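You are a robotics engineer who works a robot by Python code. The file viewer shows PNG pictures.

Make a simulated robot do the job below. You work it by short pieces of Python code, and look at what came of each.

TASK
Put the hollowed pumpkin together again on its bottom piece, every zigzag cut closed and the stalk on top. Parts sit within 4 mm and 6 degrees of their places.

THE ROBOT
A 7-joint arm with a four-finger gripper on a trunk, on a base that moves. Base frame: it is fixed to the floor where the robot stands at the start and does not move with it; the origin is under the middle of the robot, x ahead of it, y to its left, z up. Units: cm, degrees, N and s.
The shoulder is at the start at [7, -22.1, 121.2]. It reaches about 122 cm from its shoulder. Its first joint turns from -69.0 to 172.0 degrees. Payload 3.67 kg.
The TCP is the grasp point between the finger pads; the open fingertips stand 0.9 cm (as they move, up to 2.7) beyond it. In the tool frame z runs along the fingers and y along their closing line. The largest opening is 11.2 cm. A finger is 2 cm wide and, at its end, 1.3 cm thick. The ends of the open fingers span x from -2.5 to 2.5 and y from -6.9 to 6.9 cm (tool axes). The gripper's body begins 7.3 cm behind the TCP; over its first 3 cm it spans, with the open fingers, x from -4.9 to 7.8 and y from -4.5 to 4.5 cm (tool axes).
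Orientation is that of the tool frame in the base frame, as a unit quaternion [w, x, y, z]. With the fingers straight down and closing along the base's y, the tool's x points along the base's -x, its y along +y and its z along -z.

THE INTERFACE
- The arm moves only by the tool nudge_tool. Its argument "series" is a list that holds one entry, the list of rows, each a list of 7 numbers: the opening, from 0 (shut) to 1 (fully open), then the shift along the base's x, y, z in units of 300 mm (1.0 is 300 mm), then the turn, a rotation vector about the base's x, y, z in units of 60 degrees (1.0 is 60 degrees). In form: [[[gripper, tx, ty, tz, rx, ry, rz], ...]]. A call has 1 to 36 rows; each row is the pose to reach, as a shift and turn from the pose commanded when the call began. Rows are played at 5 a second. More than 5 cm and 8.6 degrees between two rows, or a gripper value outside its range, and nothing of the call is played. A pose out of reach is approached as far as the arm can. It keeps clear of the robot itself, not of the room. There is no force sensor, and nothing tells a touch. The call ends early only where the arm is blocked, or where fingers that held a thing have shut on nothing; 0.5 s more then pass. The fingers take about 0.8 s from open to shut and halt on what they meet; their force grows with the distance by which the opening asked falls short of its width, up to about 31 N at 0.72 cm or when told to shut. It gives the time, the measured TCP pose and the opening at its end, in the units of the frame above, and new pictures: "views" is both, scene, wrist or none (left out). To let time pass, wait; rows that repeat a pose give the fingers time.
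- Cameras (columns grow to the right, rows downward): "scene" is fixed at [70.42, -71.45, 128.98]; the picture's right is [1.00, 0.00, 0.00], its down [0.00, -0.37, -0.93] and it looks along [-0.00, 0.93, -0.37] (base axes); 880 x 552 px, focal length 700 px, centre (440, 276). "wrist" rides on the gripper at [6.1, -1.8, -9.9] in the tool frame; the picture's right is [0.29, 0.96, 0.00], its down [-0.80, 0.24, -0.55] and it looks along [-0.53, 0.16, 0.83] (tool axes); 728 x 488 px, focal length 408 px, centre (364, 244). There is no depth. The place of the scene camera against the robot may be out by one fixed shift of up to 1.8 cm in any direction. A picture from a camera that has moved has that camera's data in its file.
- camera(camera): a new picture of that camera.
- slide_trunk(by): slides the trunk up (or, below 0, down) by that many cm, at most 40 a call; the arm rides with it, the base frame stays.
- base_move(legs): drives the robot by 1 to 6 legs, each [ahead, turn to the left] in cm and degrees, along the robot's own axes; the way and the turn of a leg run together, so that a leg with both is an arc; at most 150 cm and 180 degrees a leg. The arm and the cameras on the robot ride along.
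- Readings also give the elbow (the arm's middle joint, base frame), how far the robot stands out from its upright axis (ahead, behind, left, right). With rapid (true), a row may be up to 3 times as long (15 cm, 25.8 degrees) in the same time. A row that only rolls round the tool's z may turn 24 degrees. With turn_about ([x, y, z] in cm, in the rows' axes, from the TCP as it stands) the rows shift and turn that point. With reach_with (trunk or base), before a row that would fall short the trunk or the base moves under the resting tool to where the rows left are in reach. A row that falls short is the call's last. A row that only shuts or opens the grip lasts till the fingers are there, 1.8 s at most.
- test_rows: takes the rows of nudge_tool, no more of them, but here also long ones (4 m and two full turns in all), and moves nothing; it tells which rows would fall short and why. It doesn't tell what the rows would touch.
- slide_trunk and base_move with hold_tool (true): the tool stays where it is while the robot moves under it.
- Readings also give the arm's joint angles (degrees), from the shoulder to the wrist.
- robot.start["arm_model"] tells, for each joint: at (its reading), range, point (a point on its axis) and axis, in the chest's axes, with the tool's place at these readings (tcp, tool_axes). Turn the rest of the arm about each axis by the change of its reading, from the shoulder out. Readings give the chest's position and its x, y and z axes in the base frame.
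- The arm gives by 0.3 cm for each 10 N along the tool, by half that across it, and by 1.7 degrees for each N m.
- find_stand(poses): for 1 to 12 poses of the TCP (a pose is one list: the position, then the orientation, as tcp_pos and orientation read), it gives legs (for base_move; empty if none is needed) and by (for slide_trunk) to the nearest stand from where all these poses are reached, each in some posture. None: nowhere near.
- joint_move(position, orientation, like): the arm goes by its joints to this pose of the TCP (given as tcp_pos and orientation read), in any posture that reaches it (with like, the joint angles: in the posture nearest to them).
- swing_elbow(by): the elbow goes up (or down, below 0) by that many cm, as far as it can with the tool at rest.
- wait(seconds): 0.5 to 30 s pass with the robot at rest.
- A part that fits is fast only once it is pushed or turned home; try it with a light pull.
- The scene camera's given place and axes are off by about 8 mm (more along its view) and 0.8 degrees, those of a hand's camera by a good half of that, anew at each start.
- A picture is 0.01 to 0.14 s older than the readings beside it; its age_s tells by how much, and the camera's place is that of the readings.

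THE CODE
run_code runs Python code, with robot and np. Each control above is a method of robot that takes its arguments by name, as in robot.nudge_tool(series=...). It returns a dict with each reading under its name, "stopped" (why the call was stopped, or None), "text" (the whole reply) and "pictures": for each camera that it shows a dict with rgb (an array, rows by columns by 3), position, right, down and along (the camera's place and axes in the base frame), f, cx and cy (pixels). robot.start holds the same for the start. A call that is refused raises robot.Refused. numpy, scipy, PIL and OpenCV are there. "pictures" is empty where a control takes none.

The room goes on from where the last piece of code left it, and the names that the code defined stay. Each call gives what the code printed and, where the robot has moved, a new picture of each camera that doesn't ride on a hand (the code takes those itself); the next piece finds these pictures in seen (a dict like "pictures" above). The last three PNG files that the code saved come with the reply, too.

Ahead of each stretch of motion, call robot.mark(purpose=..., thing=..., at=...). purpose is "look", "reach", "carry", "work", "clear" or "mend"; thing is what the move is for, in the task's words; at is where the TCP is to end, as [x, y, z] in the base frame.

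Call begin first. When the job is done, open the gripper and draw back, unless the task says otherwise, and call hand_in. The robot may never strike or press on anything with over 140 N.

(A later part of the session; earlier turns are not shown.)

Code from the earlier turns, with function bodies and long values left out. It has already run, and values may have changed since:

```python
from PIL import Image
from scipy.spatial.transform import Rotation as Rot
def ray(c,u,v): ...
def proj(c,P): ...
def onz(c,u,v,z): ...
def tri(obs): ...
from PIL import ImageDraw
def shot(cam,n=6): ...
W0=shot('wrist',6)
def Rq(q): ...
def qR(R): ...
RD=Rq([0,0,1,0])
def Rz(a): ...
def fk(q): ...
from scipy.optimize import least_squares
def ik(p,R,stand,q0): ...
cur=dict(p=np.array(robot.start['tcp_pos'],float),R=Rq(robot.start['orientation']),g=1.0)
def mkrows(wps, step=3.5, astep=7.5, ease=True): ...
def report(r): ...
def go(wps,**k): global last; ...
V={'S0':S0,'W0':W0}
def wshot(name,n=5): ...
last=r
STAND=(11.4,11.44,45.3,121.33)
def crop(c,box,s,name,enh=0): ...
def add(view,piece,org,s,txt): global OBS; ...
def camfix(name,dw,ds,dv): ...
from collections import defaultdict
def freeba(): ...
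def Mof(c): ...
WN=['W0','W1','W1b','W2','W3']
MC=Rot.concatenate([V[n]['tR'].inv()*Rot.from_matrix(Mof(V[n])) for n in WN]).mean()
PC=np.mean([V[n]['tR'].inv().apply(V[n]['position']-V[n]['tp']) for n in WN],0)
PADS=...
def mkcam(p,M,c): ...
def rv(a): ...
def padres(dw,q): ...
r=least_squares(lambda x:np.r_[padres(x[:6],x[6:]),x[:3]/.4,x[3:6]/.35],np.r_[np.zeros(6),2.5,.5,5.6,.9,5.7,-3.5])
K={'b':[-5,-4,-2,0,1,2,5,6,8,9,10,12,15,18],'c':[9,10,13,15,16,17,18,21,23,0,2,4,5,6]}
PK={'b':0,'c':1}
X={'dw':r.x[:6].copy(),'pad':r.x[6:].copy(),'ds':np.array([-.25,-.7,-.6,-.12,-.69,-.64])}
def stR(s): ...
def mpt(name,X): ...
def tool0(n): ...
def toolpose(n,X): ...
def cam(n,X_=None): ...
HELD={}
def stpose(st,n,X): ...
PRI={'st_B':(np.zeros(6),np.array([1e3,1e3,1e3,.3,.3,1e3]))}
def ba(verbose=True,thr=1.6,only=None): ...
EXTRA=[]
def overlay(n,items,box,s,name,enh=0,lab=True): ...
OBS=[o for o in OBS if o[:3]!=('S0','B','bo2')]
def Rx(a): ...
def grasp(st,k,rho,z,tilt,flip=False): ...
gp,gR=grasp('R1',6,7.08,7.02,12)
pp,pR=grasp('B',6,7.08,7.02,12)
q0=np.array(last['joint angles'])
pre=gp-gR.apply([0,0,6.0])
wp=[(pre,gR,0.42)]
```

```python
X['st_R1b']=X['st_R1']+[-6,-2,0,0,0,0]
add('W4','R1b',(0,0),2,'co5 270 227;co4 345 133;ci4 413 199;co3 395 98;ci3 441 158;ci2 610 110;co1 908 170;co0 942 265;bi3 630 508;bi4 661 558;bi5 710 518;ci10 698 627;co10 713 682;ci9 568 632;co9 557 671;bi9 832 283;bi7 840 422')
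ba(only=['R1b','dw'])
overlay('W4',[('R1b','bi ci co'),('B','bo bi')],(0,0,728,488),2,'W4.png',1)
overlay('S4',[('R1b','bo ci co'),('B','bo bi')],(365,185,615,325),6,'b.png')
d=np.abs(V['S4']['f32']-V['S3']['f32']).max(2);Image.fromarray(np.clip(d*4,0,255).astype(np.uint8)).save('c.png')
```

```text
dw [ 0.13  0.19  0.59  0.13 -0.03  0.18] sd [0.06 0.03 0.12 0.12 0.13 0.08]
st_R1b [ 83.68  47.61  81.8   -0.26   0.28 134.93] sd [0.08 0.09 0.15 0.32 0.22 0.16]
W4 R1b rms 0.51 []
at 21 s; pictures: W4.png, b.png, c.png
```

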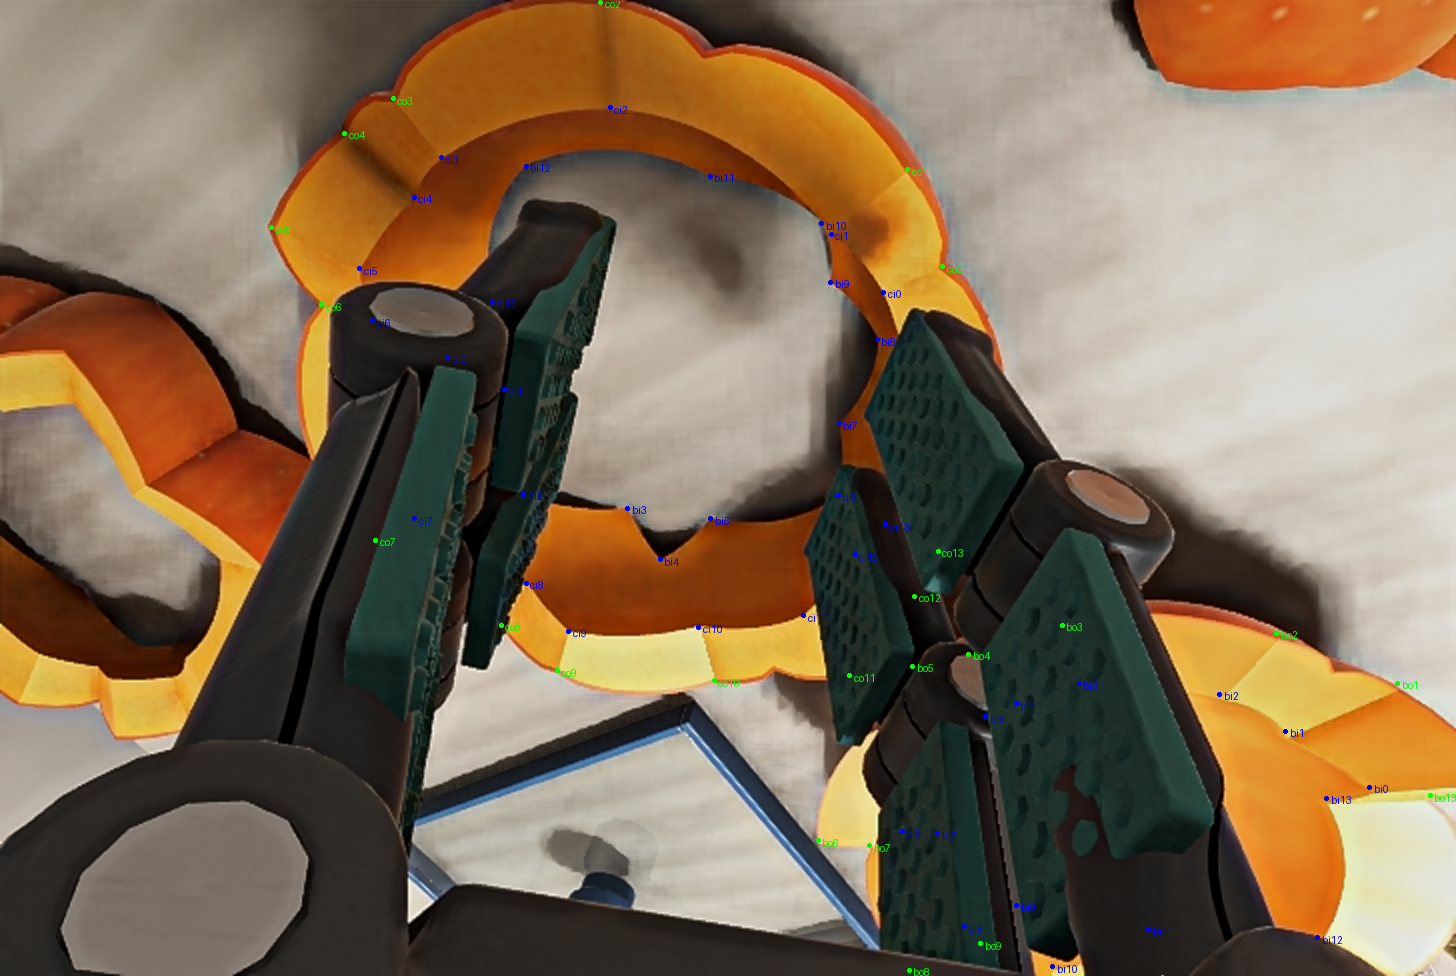

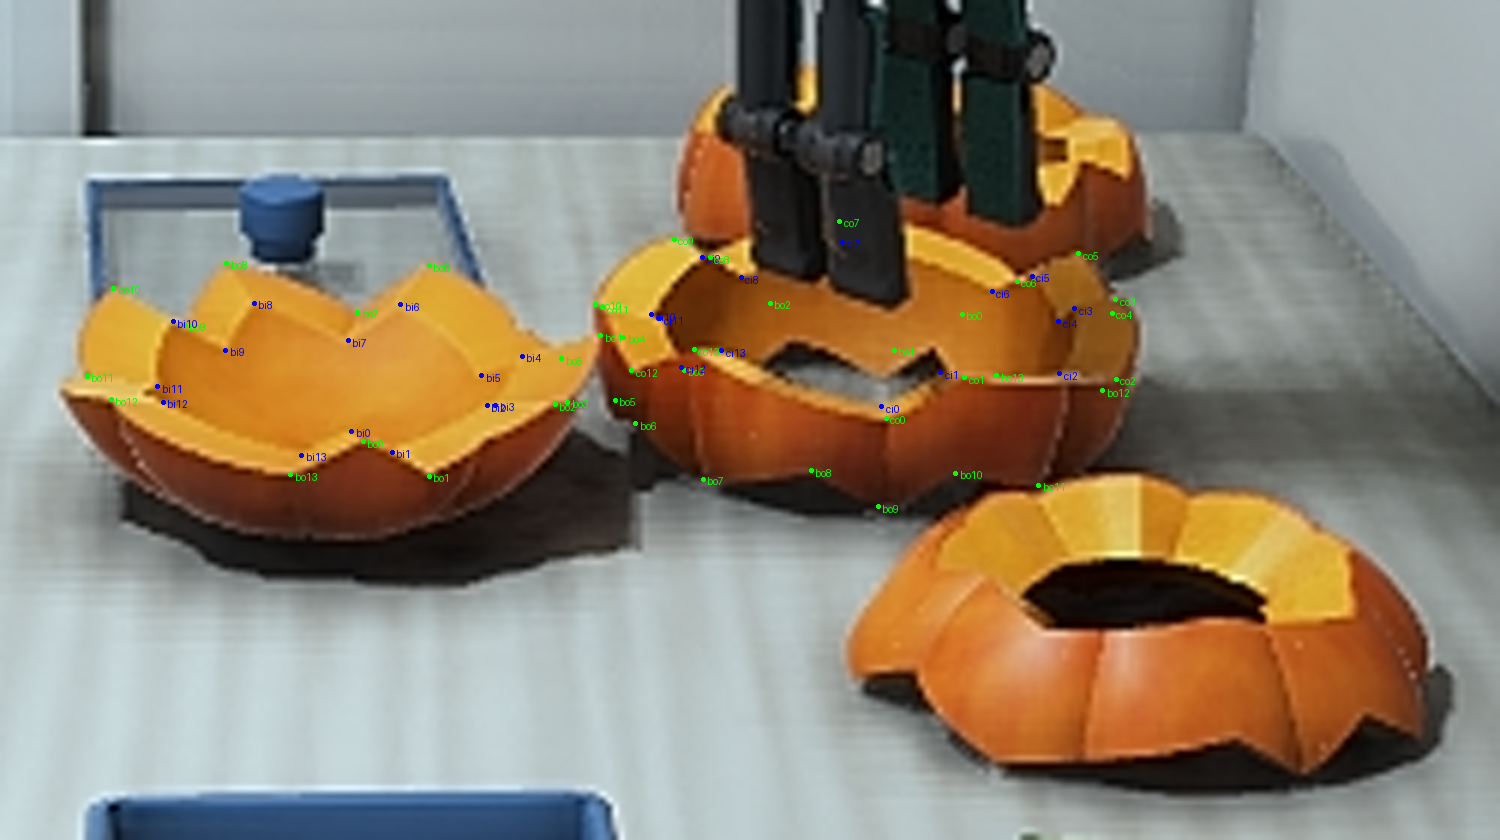

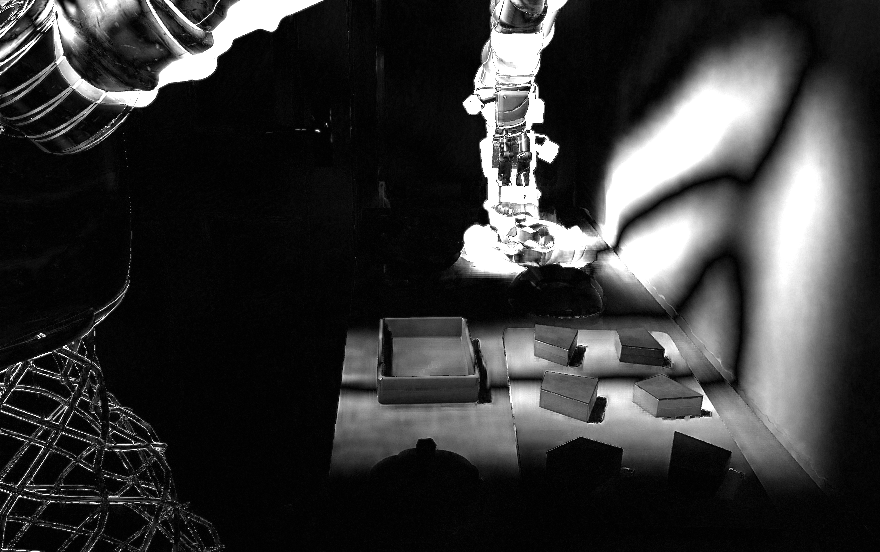

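```python
add('W4','B',(0,0),2,'bo6 817 843;bo2 1278 640;bi2 1222 700;bo1 1399 690;bi1 1287 737;bi13 1329 803')
add('S4','R1b',(365,185),6,'co0 885 418;co5 1078 255;ci8 742 280;ci6 993 293;co12 630 370;bo9 880 505;bo10 957 473;bo8 811 471;co9 674 238')
PRI['st_R1b']=PRI['st_R1']=PRI['st_B']
ba(only=['R1b','dw','B','ds'])
tc=mkcam(PC+X['dw'][:3],(rv(X['dw'][3:])*MC).as_matrix(),W0)
def ontx(u,v,x=2.49):
    d=ray(tc,u,v);return tc['position']+d*(x-tc['position'][0])/d[0]
print('tips',ontx(615/2,218/2),ontx(912/2,308/2))
print('R3 edge',onz(cam('W4'),585,42,86),onz(cam('W4'),690,42,85.5),onz(cam('W3'),331/2,132/2,85.2),onz(cam('W3'),381/2,262/2,85.2))
gp,gR=grasp('R1b',9,7.10,7.6,8)
print(gp,[gp+gR.apply([x,3.6,2.6]) for x in(-2.5,2.5)])
```

```text
ds [-0.29 -0.45 -0.45 -0.2  -0.81 -0.55] sd [0.37 0.36 0.41 0.18 0.14 0.16]
dw [ 0.15  0.2   0.56  0.21 -0.06  0.19] sd [0.05 0.02 0.09 0.08 0.1  0.07]
st_B [67.78 41.52 84.98  0.12  0.14 -6.68] sd [0.05 0.04 0.1  0.14 0.16 0.11]
st_R1b [ 83.71  47.6   81.82  -0.22   0.17 134.98] sd [0.04 0.05 0.11 0.19 0.16 0.13]
W1 B rms 0.41 []
W2 B rms 0.72 [('bo6', array([ 0.9, -2.2]))]
S0 B rms 0.30 []
W0 B rms 0.48 []
W4 R1b rms 0.53 []
W4 B rms 0.33 []
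S4 R1b rms 0.24 []
tips [ 2.49 -2.38  2.68] [2.49 2.35 2.61]
R3 edge [84.54 35.18 86.  ] [82.73 31.93 85.5 ] [84.6  35.07 85.2 ] [88.12 36.69 85.2 ]
[83.73 40.53 89.45] [array([81.22, 37.32, 86.39]), array([86.22, 37.31, 86.38])]
at 21 s; pictures: none, as the robot has not moved
```

```python
pre=gp-gR.apply([0,0,4.5])
robot.mark(purpose='reach',thing='lowest pumpkin ring',at=[float(x) for x in gp])
go([(pre,gR,0.39)]);c=wshot('W5');V['S5']=shot('scene',4)
overlay('W5',[('R1b','bi ci co'),('B','bo bi')],(0,0,728,488),2,'W5.png',1)
```

```text
t 23.0 stopped None tcp [83.84, 39.87, 94.05] cmd [83.74 39.92 93.91] dR [-0.21  0.17  0.16] w 4.32 q [124.3, 51.9, 38.3, 110.0, -76.7, -54.3, -89.6]
at 23 s; pictures: scene, W5.png
```

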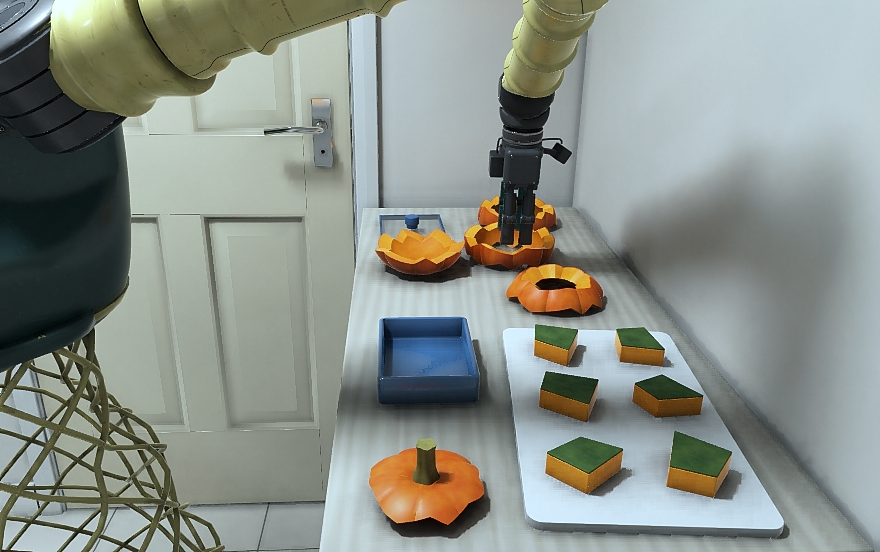

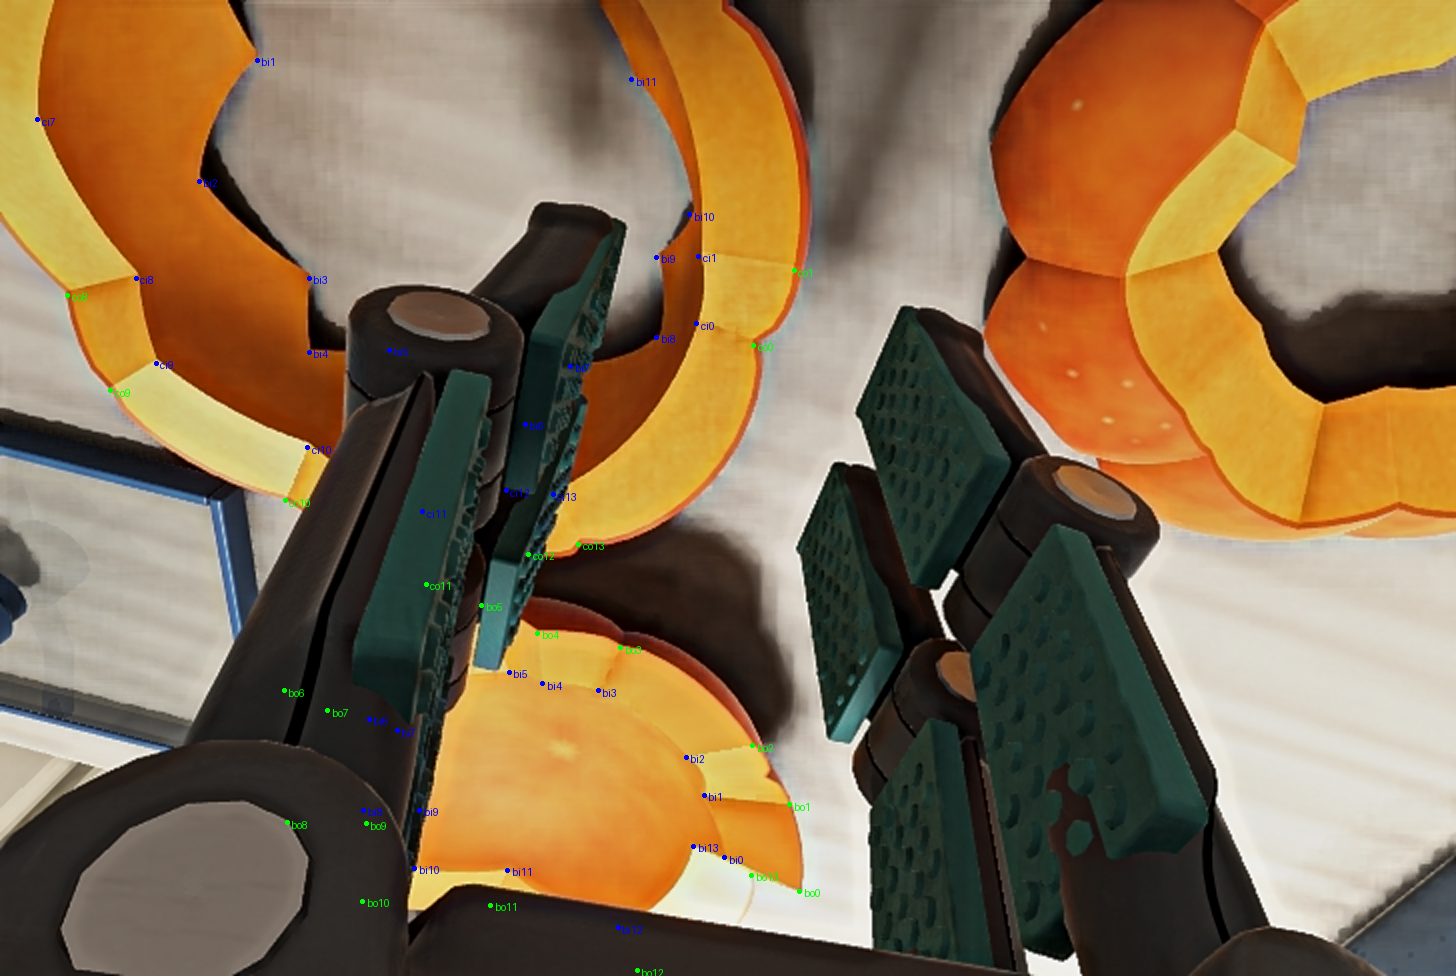

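```python
def grip(g,n=1):
    global last
    gs=np.linspace(cur['g'],g,n+1)[1:]
    r=robot.nudge_tool(series=[[[float(x),0,0,0,0,0,0] for x in gs]]);last=r;cur['g']=g;report(r)
go([(gp+[-.05,0,-.05],gR,0.39)],step=2.0)
grip(0.0,2)
c=wshot('W6');V['S6']=shot('scene',4)
overlay('W6',[('R1b','bi ci co'),('B','bo bi')],(0,0,728,488),2,'W6.png',1)
overlay('S6',[('R1b','bo ci co'),('B','bo bi')],(365,185,615,325),6,'b.png',lab=False)
```

```text
t 24.3 stopped None tcp [83.7, 40.71, 89.6] cmd [83.68 40.53 89.4 ] dR [-0.21  0.06  0.04] w 4.32 q [120.1, 50.2, 37.8, 108.7, -79.0, -50.6, -88.2]
t 25.3 stopped None tcp [83.67, 40.68, 89.58] cmd [83.68 40.53 89.4 ] dR [0.02 0.04 0.38] w 2.61 q [120.1, 50.3, 37.7, 108.8, -79.1, -50.4, -88.3]
at 25 s; pictures: scene, W6.png, b.png
```

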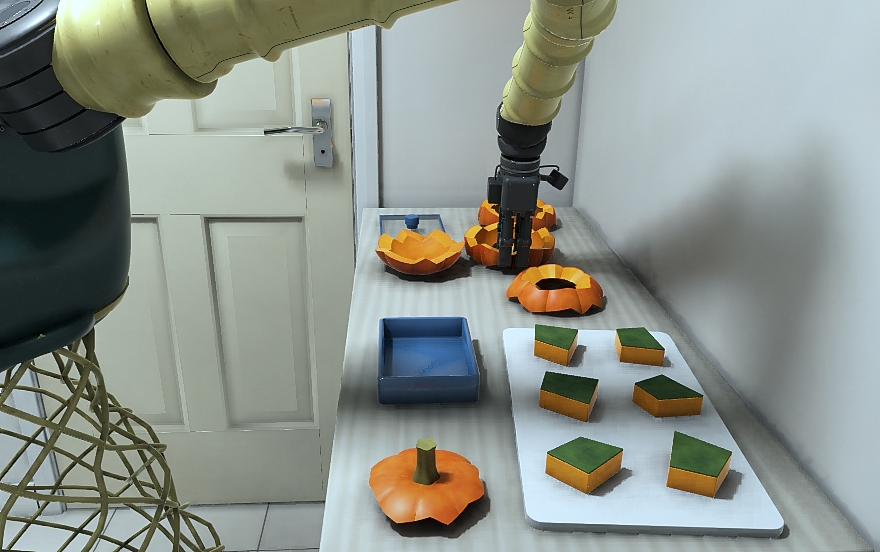

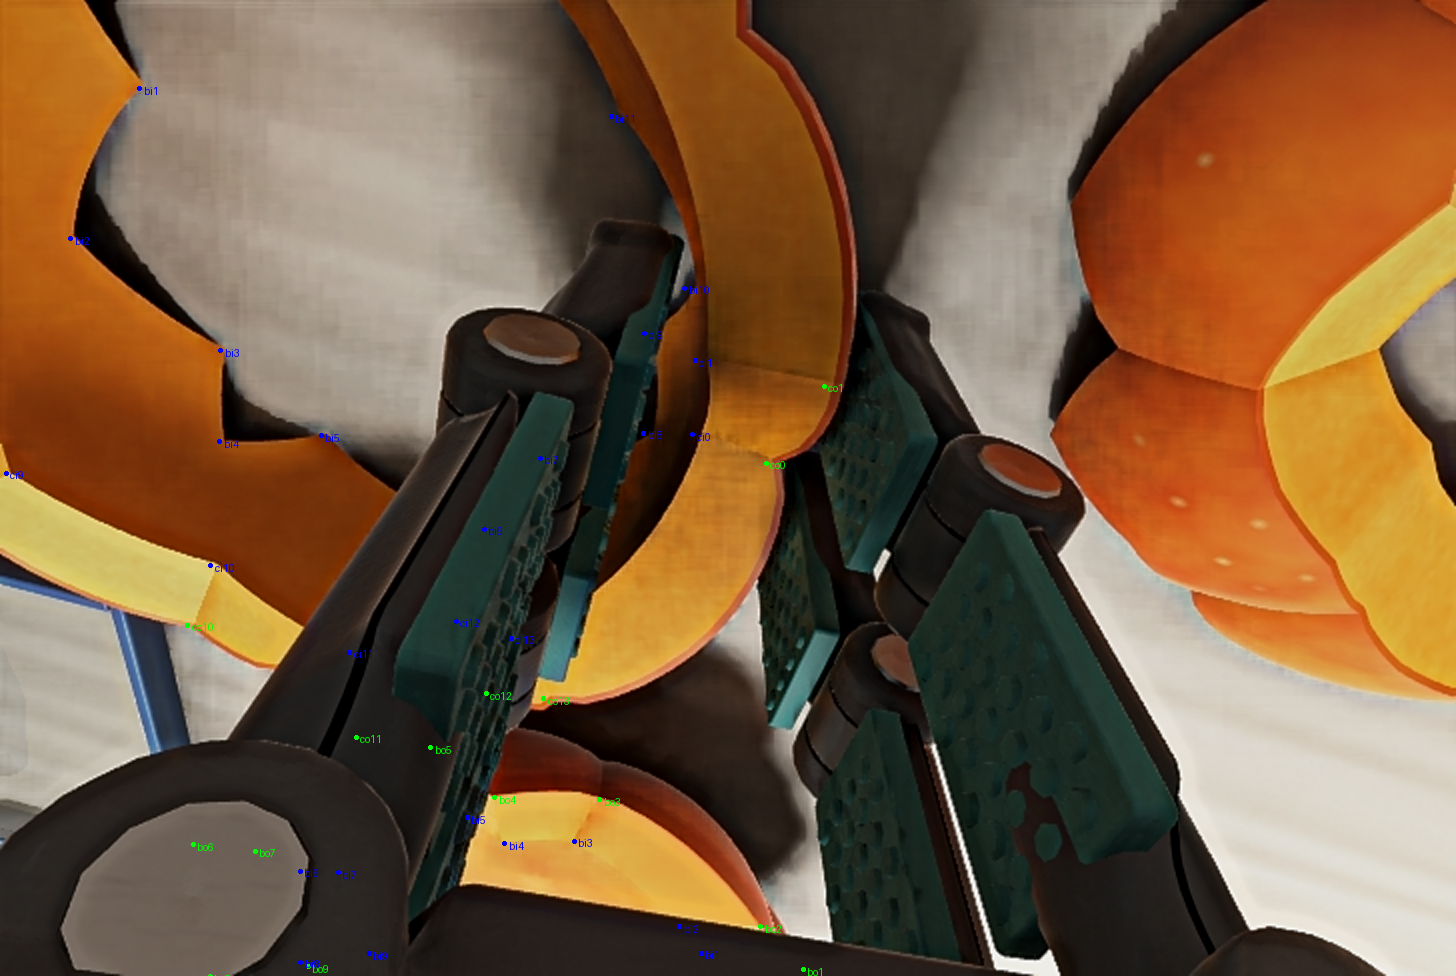

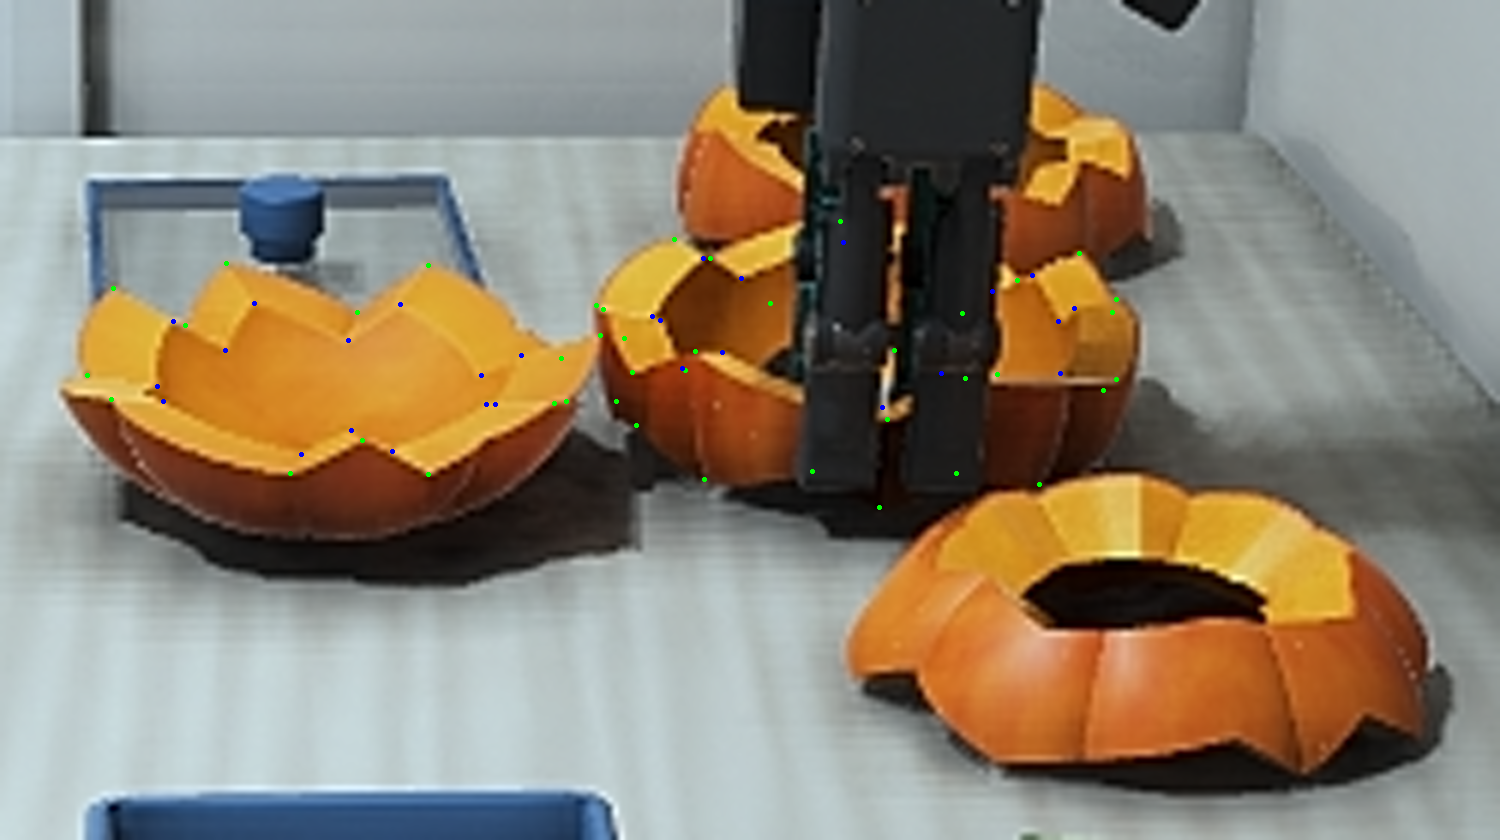

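```python
pp,pR=grasp('B',9,7.10,7.6,8)
robot.mark(purpose='carry',thing='lowest pumpkin ring',at=[float(x) for x in pp])
HELD['R1h']=toolpose('W6',X);X['st_R1h']=X['st_R1b'].copy()
go([(cur['p']+[0.3,0,7.0],cur['R'],0.0)],step=2.0)
c=wshot('W7');V['S7']=shot('scene',4)
overlay('W7',[('R1h','bi ci co'),('B','bo bi')],(0,0,728,488),2,'W7.png',1)
overlay('S7',[('R1h','bo ci co'),('B','bo bi')],(365,155,615,295),6,'b.png',lab=False)
```

```text
t 26.8 stopped None tcp [84.03, 40.58, 96.39] cmd [83.98 40.53 96.4 ] dR [-0.32  0.27  0.28] w 2.61 q [125.5, 51.5, 39.2, 109.2, -74.8, -56.3, -90.4]
at 27 s; pictures: scene, W7.png, b.png
```

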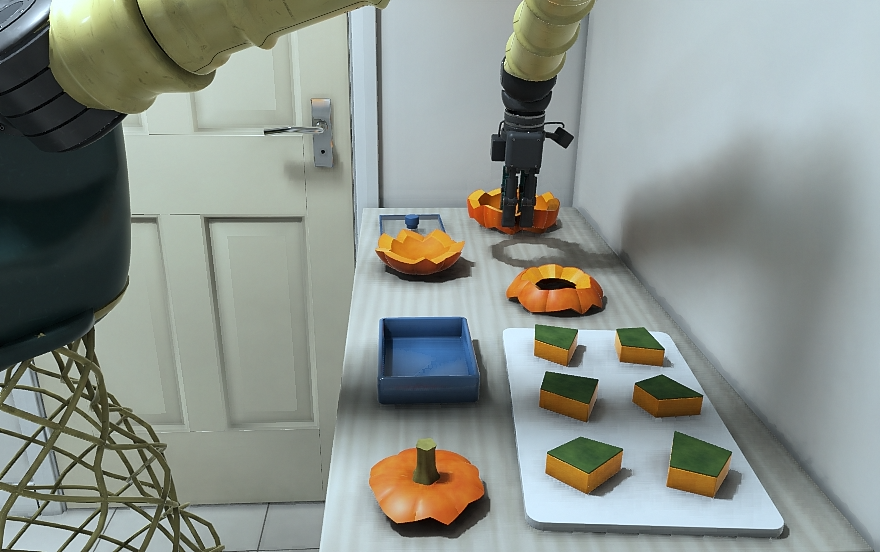

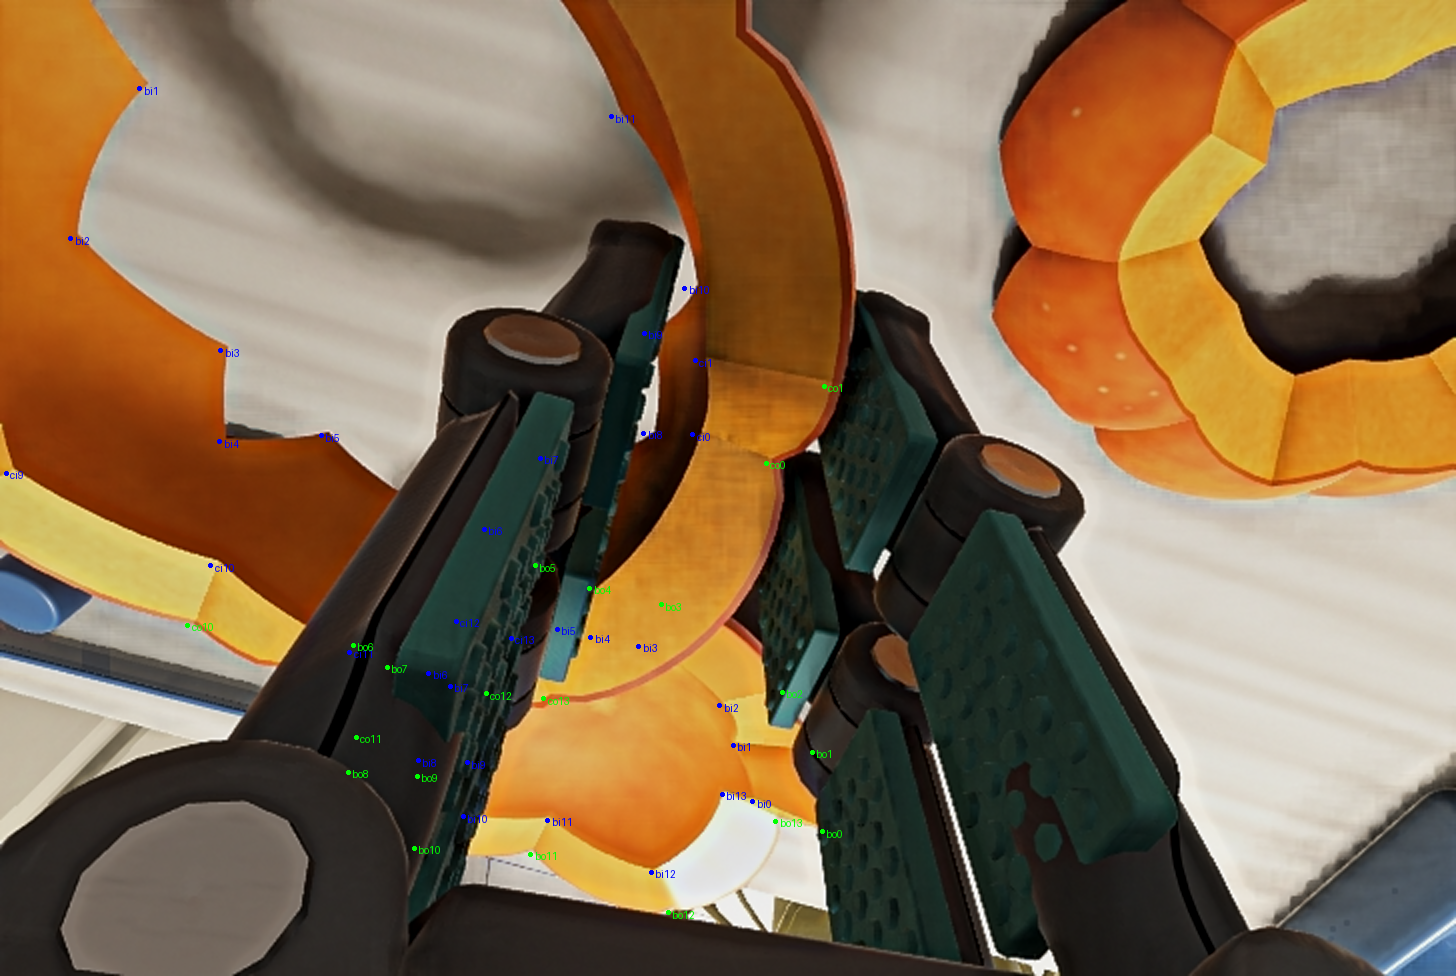

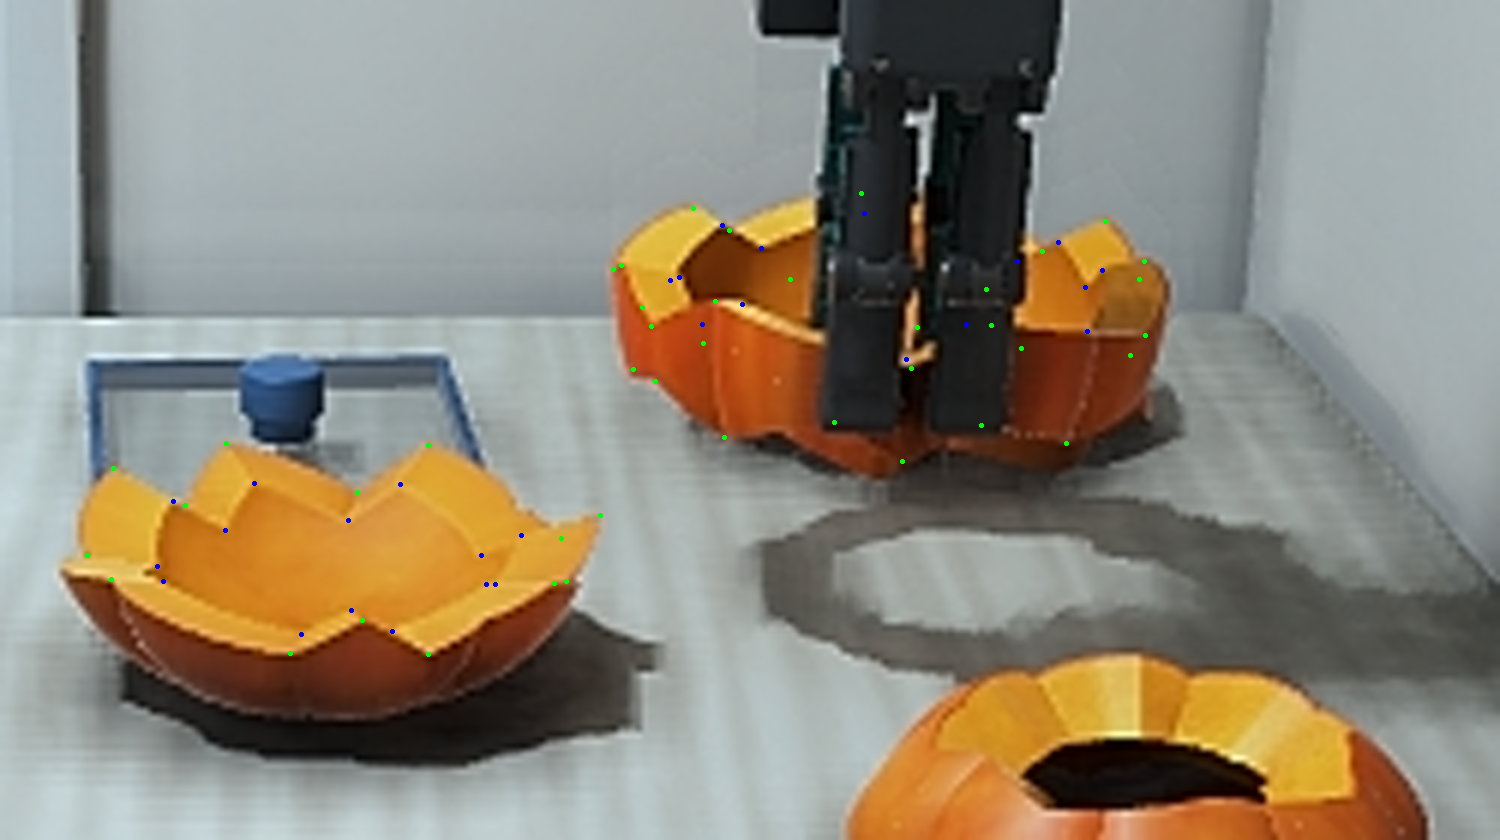

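```python
add('W7','R1h',(0,0),2,'bi1 147 82;bi2 78 235;bi3 227 346;bi4 225 438;bi5 329 432;ci10 214 564;co10 193 624;co1 830 384;co0 771 461;ci9 11 471')
add('S7','R1h',(365,155),6,'co5 1106 221;ci8 761 248;co12 651 326;co9 693 207')
add('W5','R1b',(0,0),2,'bi1 259 56;bi2 200 177;bi3 310 275;bi4 309 348;ci8 137 276;co8 68 292;ci9 157 359;co9 112 386;ci10 308 443;co10 288 497;co1 797 268;co0 755 341')
ba(only=['R1h','B'])
def carry_wps(st,view,target,dyaw,n=12,lift=0,off=None):
    # object's origin goes on a line (with a hump), turning by dyaw about z
    p0,R0=stpose(st,view,X);tp,tR=toolpose(view,X)
    rel_p=R0.inv().apply(tp-p0);rel_R=R0.inv()*tR
    p1,R1=target
    res=(R1*(Rz(dyaw)*R0).inv()).as_rotvec();assert np.linalg.norm(res)<0.5,res
    e_p=cur['p']-tp;e_R=cur['R']*tR.inv()
    out=[]
    for t in np.linspace(0,1,n+1)[1:]:
        p=p0+(p1-p0)*t+[0,0,lift*4*t*(1-t)];R=Rot.from_rotvec(res*t)*Rz(dyaw*t)*R0
        out.append((p+R.apply(rel_p)+e_p,e_R*R*rel_R,cur['g']))
    return out
def seat(st,dz=0): 
    s=X['st_'+st];return s[:3]+[0,0,dz],stR(s)
wp=carry_wps('R1h','W7',seat('B',2.2),-141.6,lift=0.8)
print(wp[-1][0],robot.test_rows(series=[mkrows(wp)])['text'])
go(wp)
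c=wshot('W8');V['S8']=shot('scene',4)
overlay('W8',[('R1h','bi ci co'),('B','bi')],(0,0,728,488),2,'W8.png',1)
overlay('S8',[('R1h','bo ci co'),('B','bo')],(355,185,485,290),10,'b.png',lab=False)
```

```text
st_B [67.8  41.52 84.9   0.09  0.15 -6.68] sd [0.04 0.03 0.08 0.14 0.16 0.11]
st_R1h [ 83.83  47.45  81.81  -1.02  -0.13 135.22] sd [0.04 0.04 0.09 0.33 0.19 0.18]
W1 B rms 0.41 []
W2 B rms 0.72 [('bo6', array([ 0.8, -2.2]))]
S0 B rms 0.31 []
W0 B rms 0.48 []
W4 B rms 0.32 []
W7 R1h rms 0.44 []
S7 R1h rms 0.25 []
[63.33 46.97 94.77] every row is in reach
t 31.2 stopped None tcp [63.29, 47.15, 94.84] cmd [63.33 46.97 94.77] dR [ 0.07 -0.11  0.06] w 2.61 q [129.2, 22.8, 36.1, 119.6, -71.4, -53.2, 79.3]
at 31 s; pictures: scene, W8.png, b.png
```

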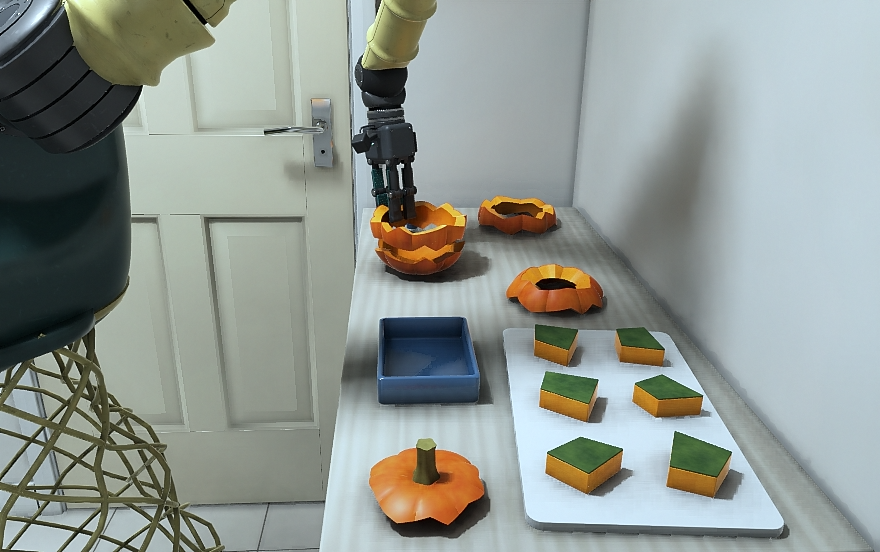

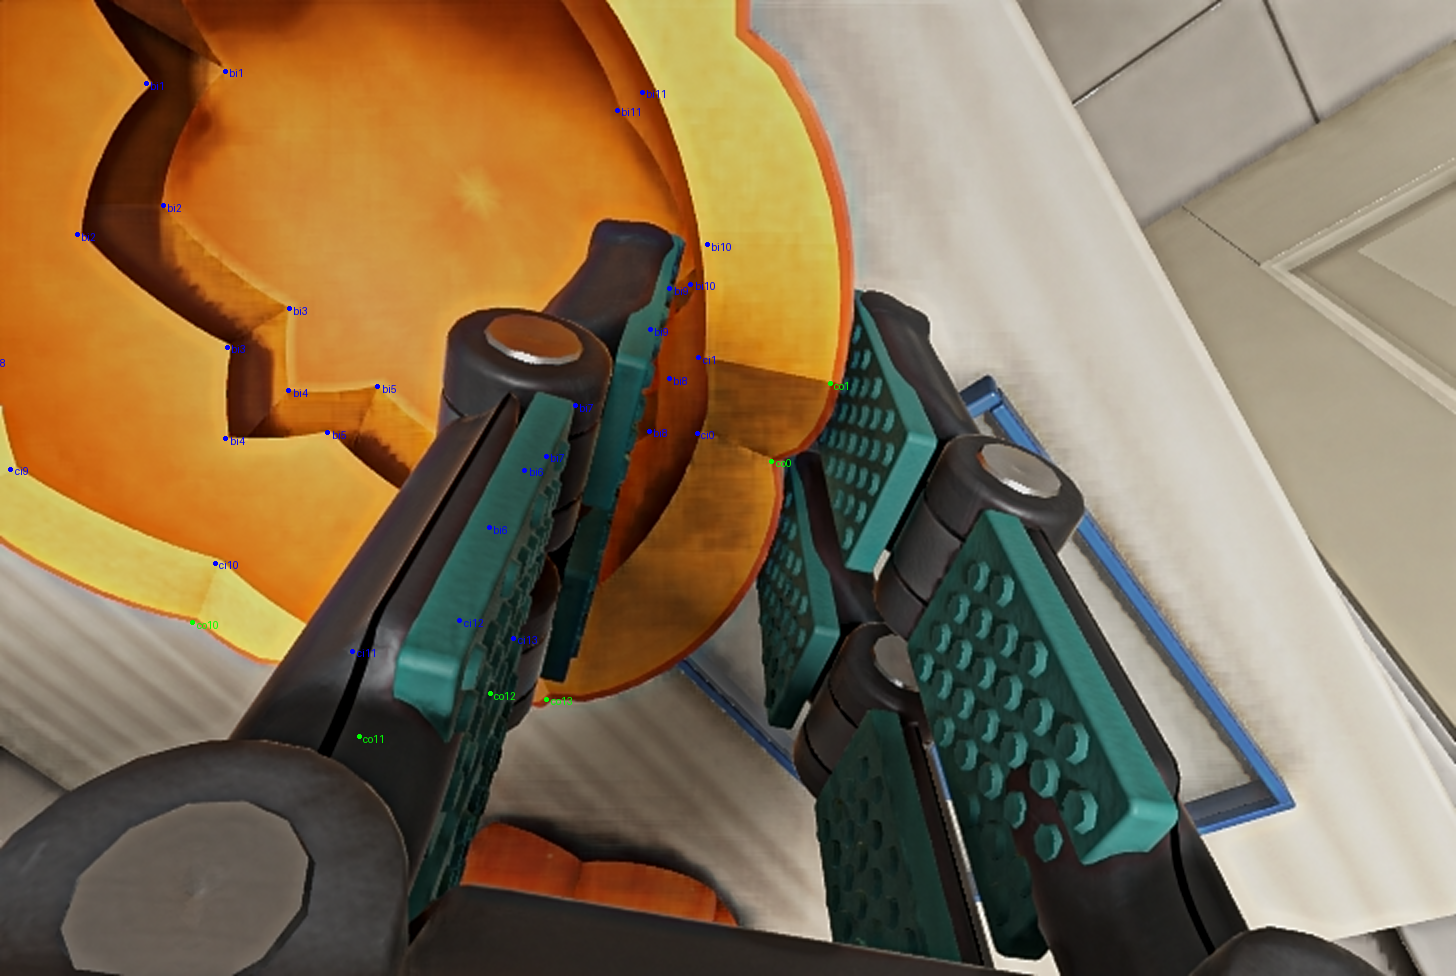

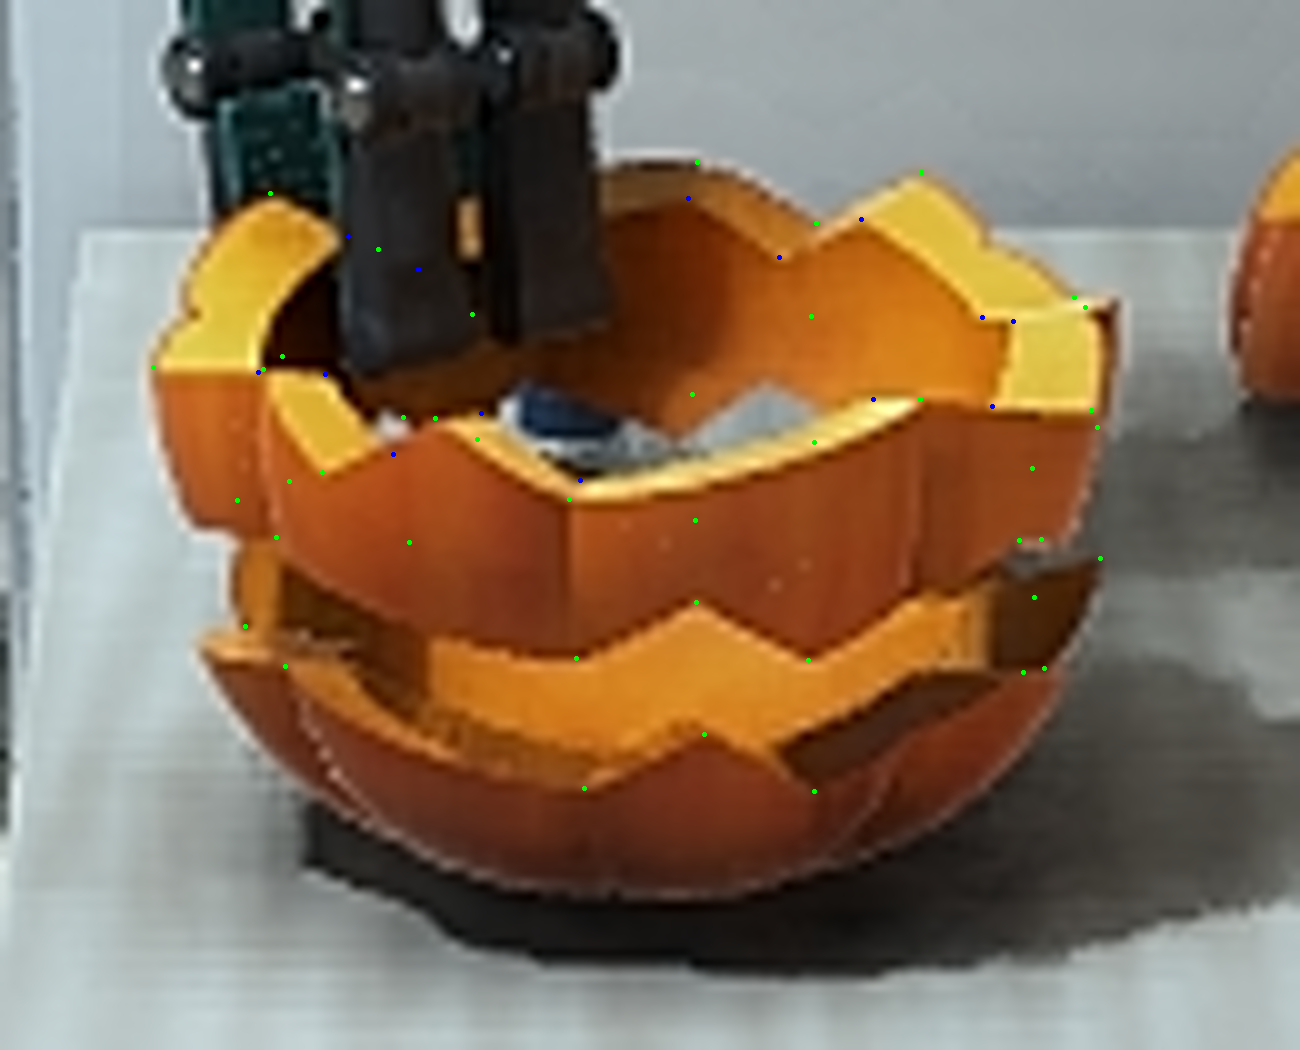

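```python
add('W8','B',(0,0),2,'bi1 225 68;bi2 163 205;bi3 289 307;bi4 288 390;bi5 377 386')
add('W8','R1h',(0,0),2,'bi1 149 81;bi2 80 234;bi3 229 346;bi4 227 437;bi5 330 432')
add('S8','R1h',(355,185),10,'bo0 697 603;bo1 808 662;co6 571 500;co4 323 474;co7 922 400;co11 920 172;ci11 861 219;ci12 779 258')
ba(only=['R1h','B'])
p0,R0=stpose('R1h','W8',X);p1,R1_=seat('B');print(p1-p0,np.degrees((R1_*R0.inv()).as_rotvec()))
wp=carry_wps('R1h','W8',seat('B',1.2),0,n=1)+carry_wps('R1h','W8',seat('B',0.0),0,n=1)
go(wp,step=0.6)
c=wshot('W9');V['S9']=shot('scene',4)
overlay('W9',[('R1h','bi ci co'),('B','bi')],(0,0,728,488),2,'W9.png',1,lab=False)
crop(V['S9'],(355,185,485,290),10,'b.png')
```

```text
st_B [67.8  41.52 84.9   0.1   0.16 -6.69] sd [0.03 0.03 0.08 0.13 0.16 0.1 ]
st_R1h [ 83.84  47.43  81.81  -1.24  -0.15 135.26] sd [0.03 0.03 0.08 0.25 0.16 0.14]
W1 B rms 0.42 []
W2 B rms 0.72 [('bo6', array([ 0.8, -2.2]))]
S0 B rms 0.31 []
W0 B rms 0.48 []
W4 B rms 0.32 []
W7 R1h rms 0.48 []
S7 R1h rms 0.30 []
W8 B rms 0.31 []
W8 R1h rms 0.58 []
S8 R1h rms 0.08 []
[ 0.09 -0.14 -2.28] [-0.66  0.23  0.1 ]
t 32.3 stopped None tcp [63.58, 47.03, 92.48] cmd [63.45 46.9  92.45] dR [ 0.25 -0.01  0.03] w 2.61 q [127.4, 21.8, 35.0, 118.9, -72.2, -51.8, 79.6]
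at 32 s; pictures: scene, W9.png, b.png
```

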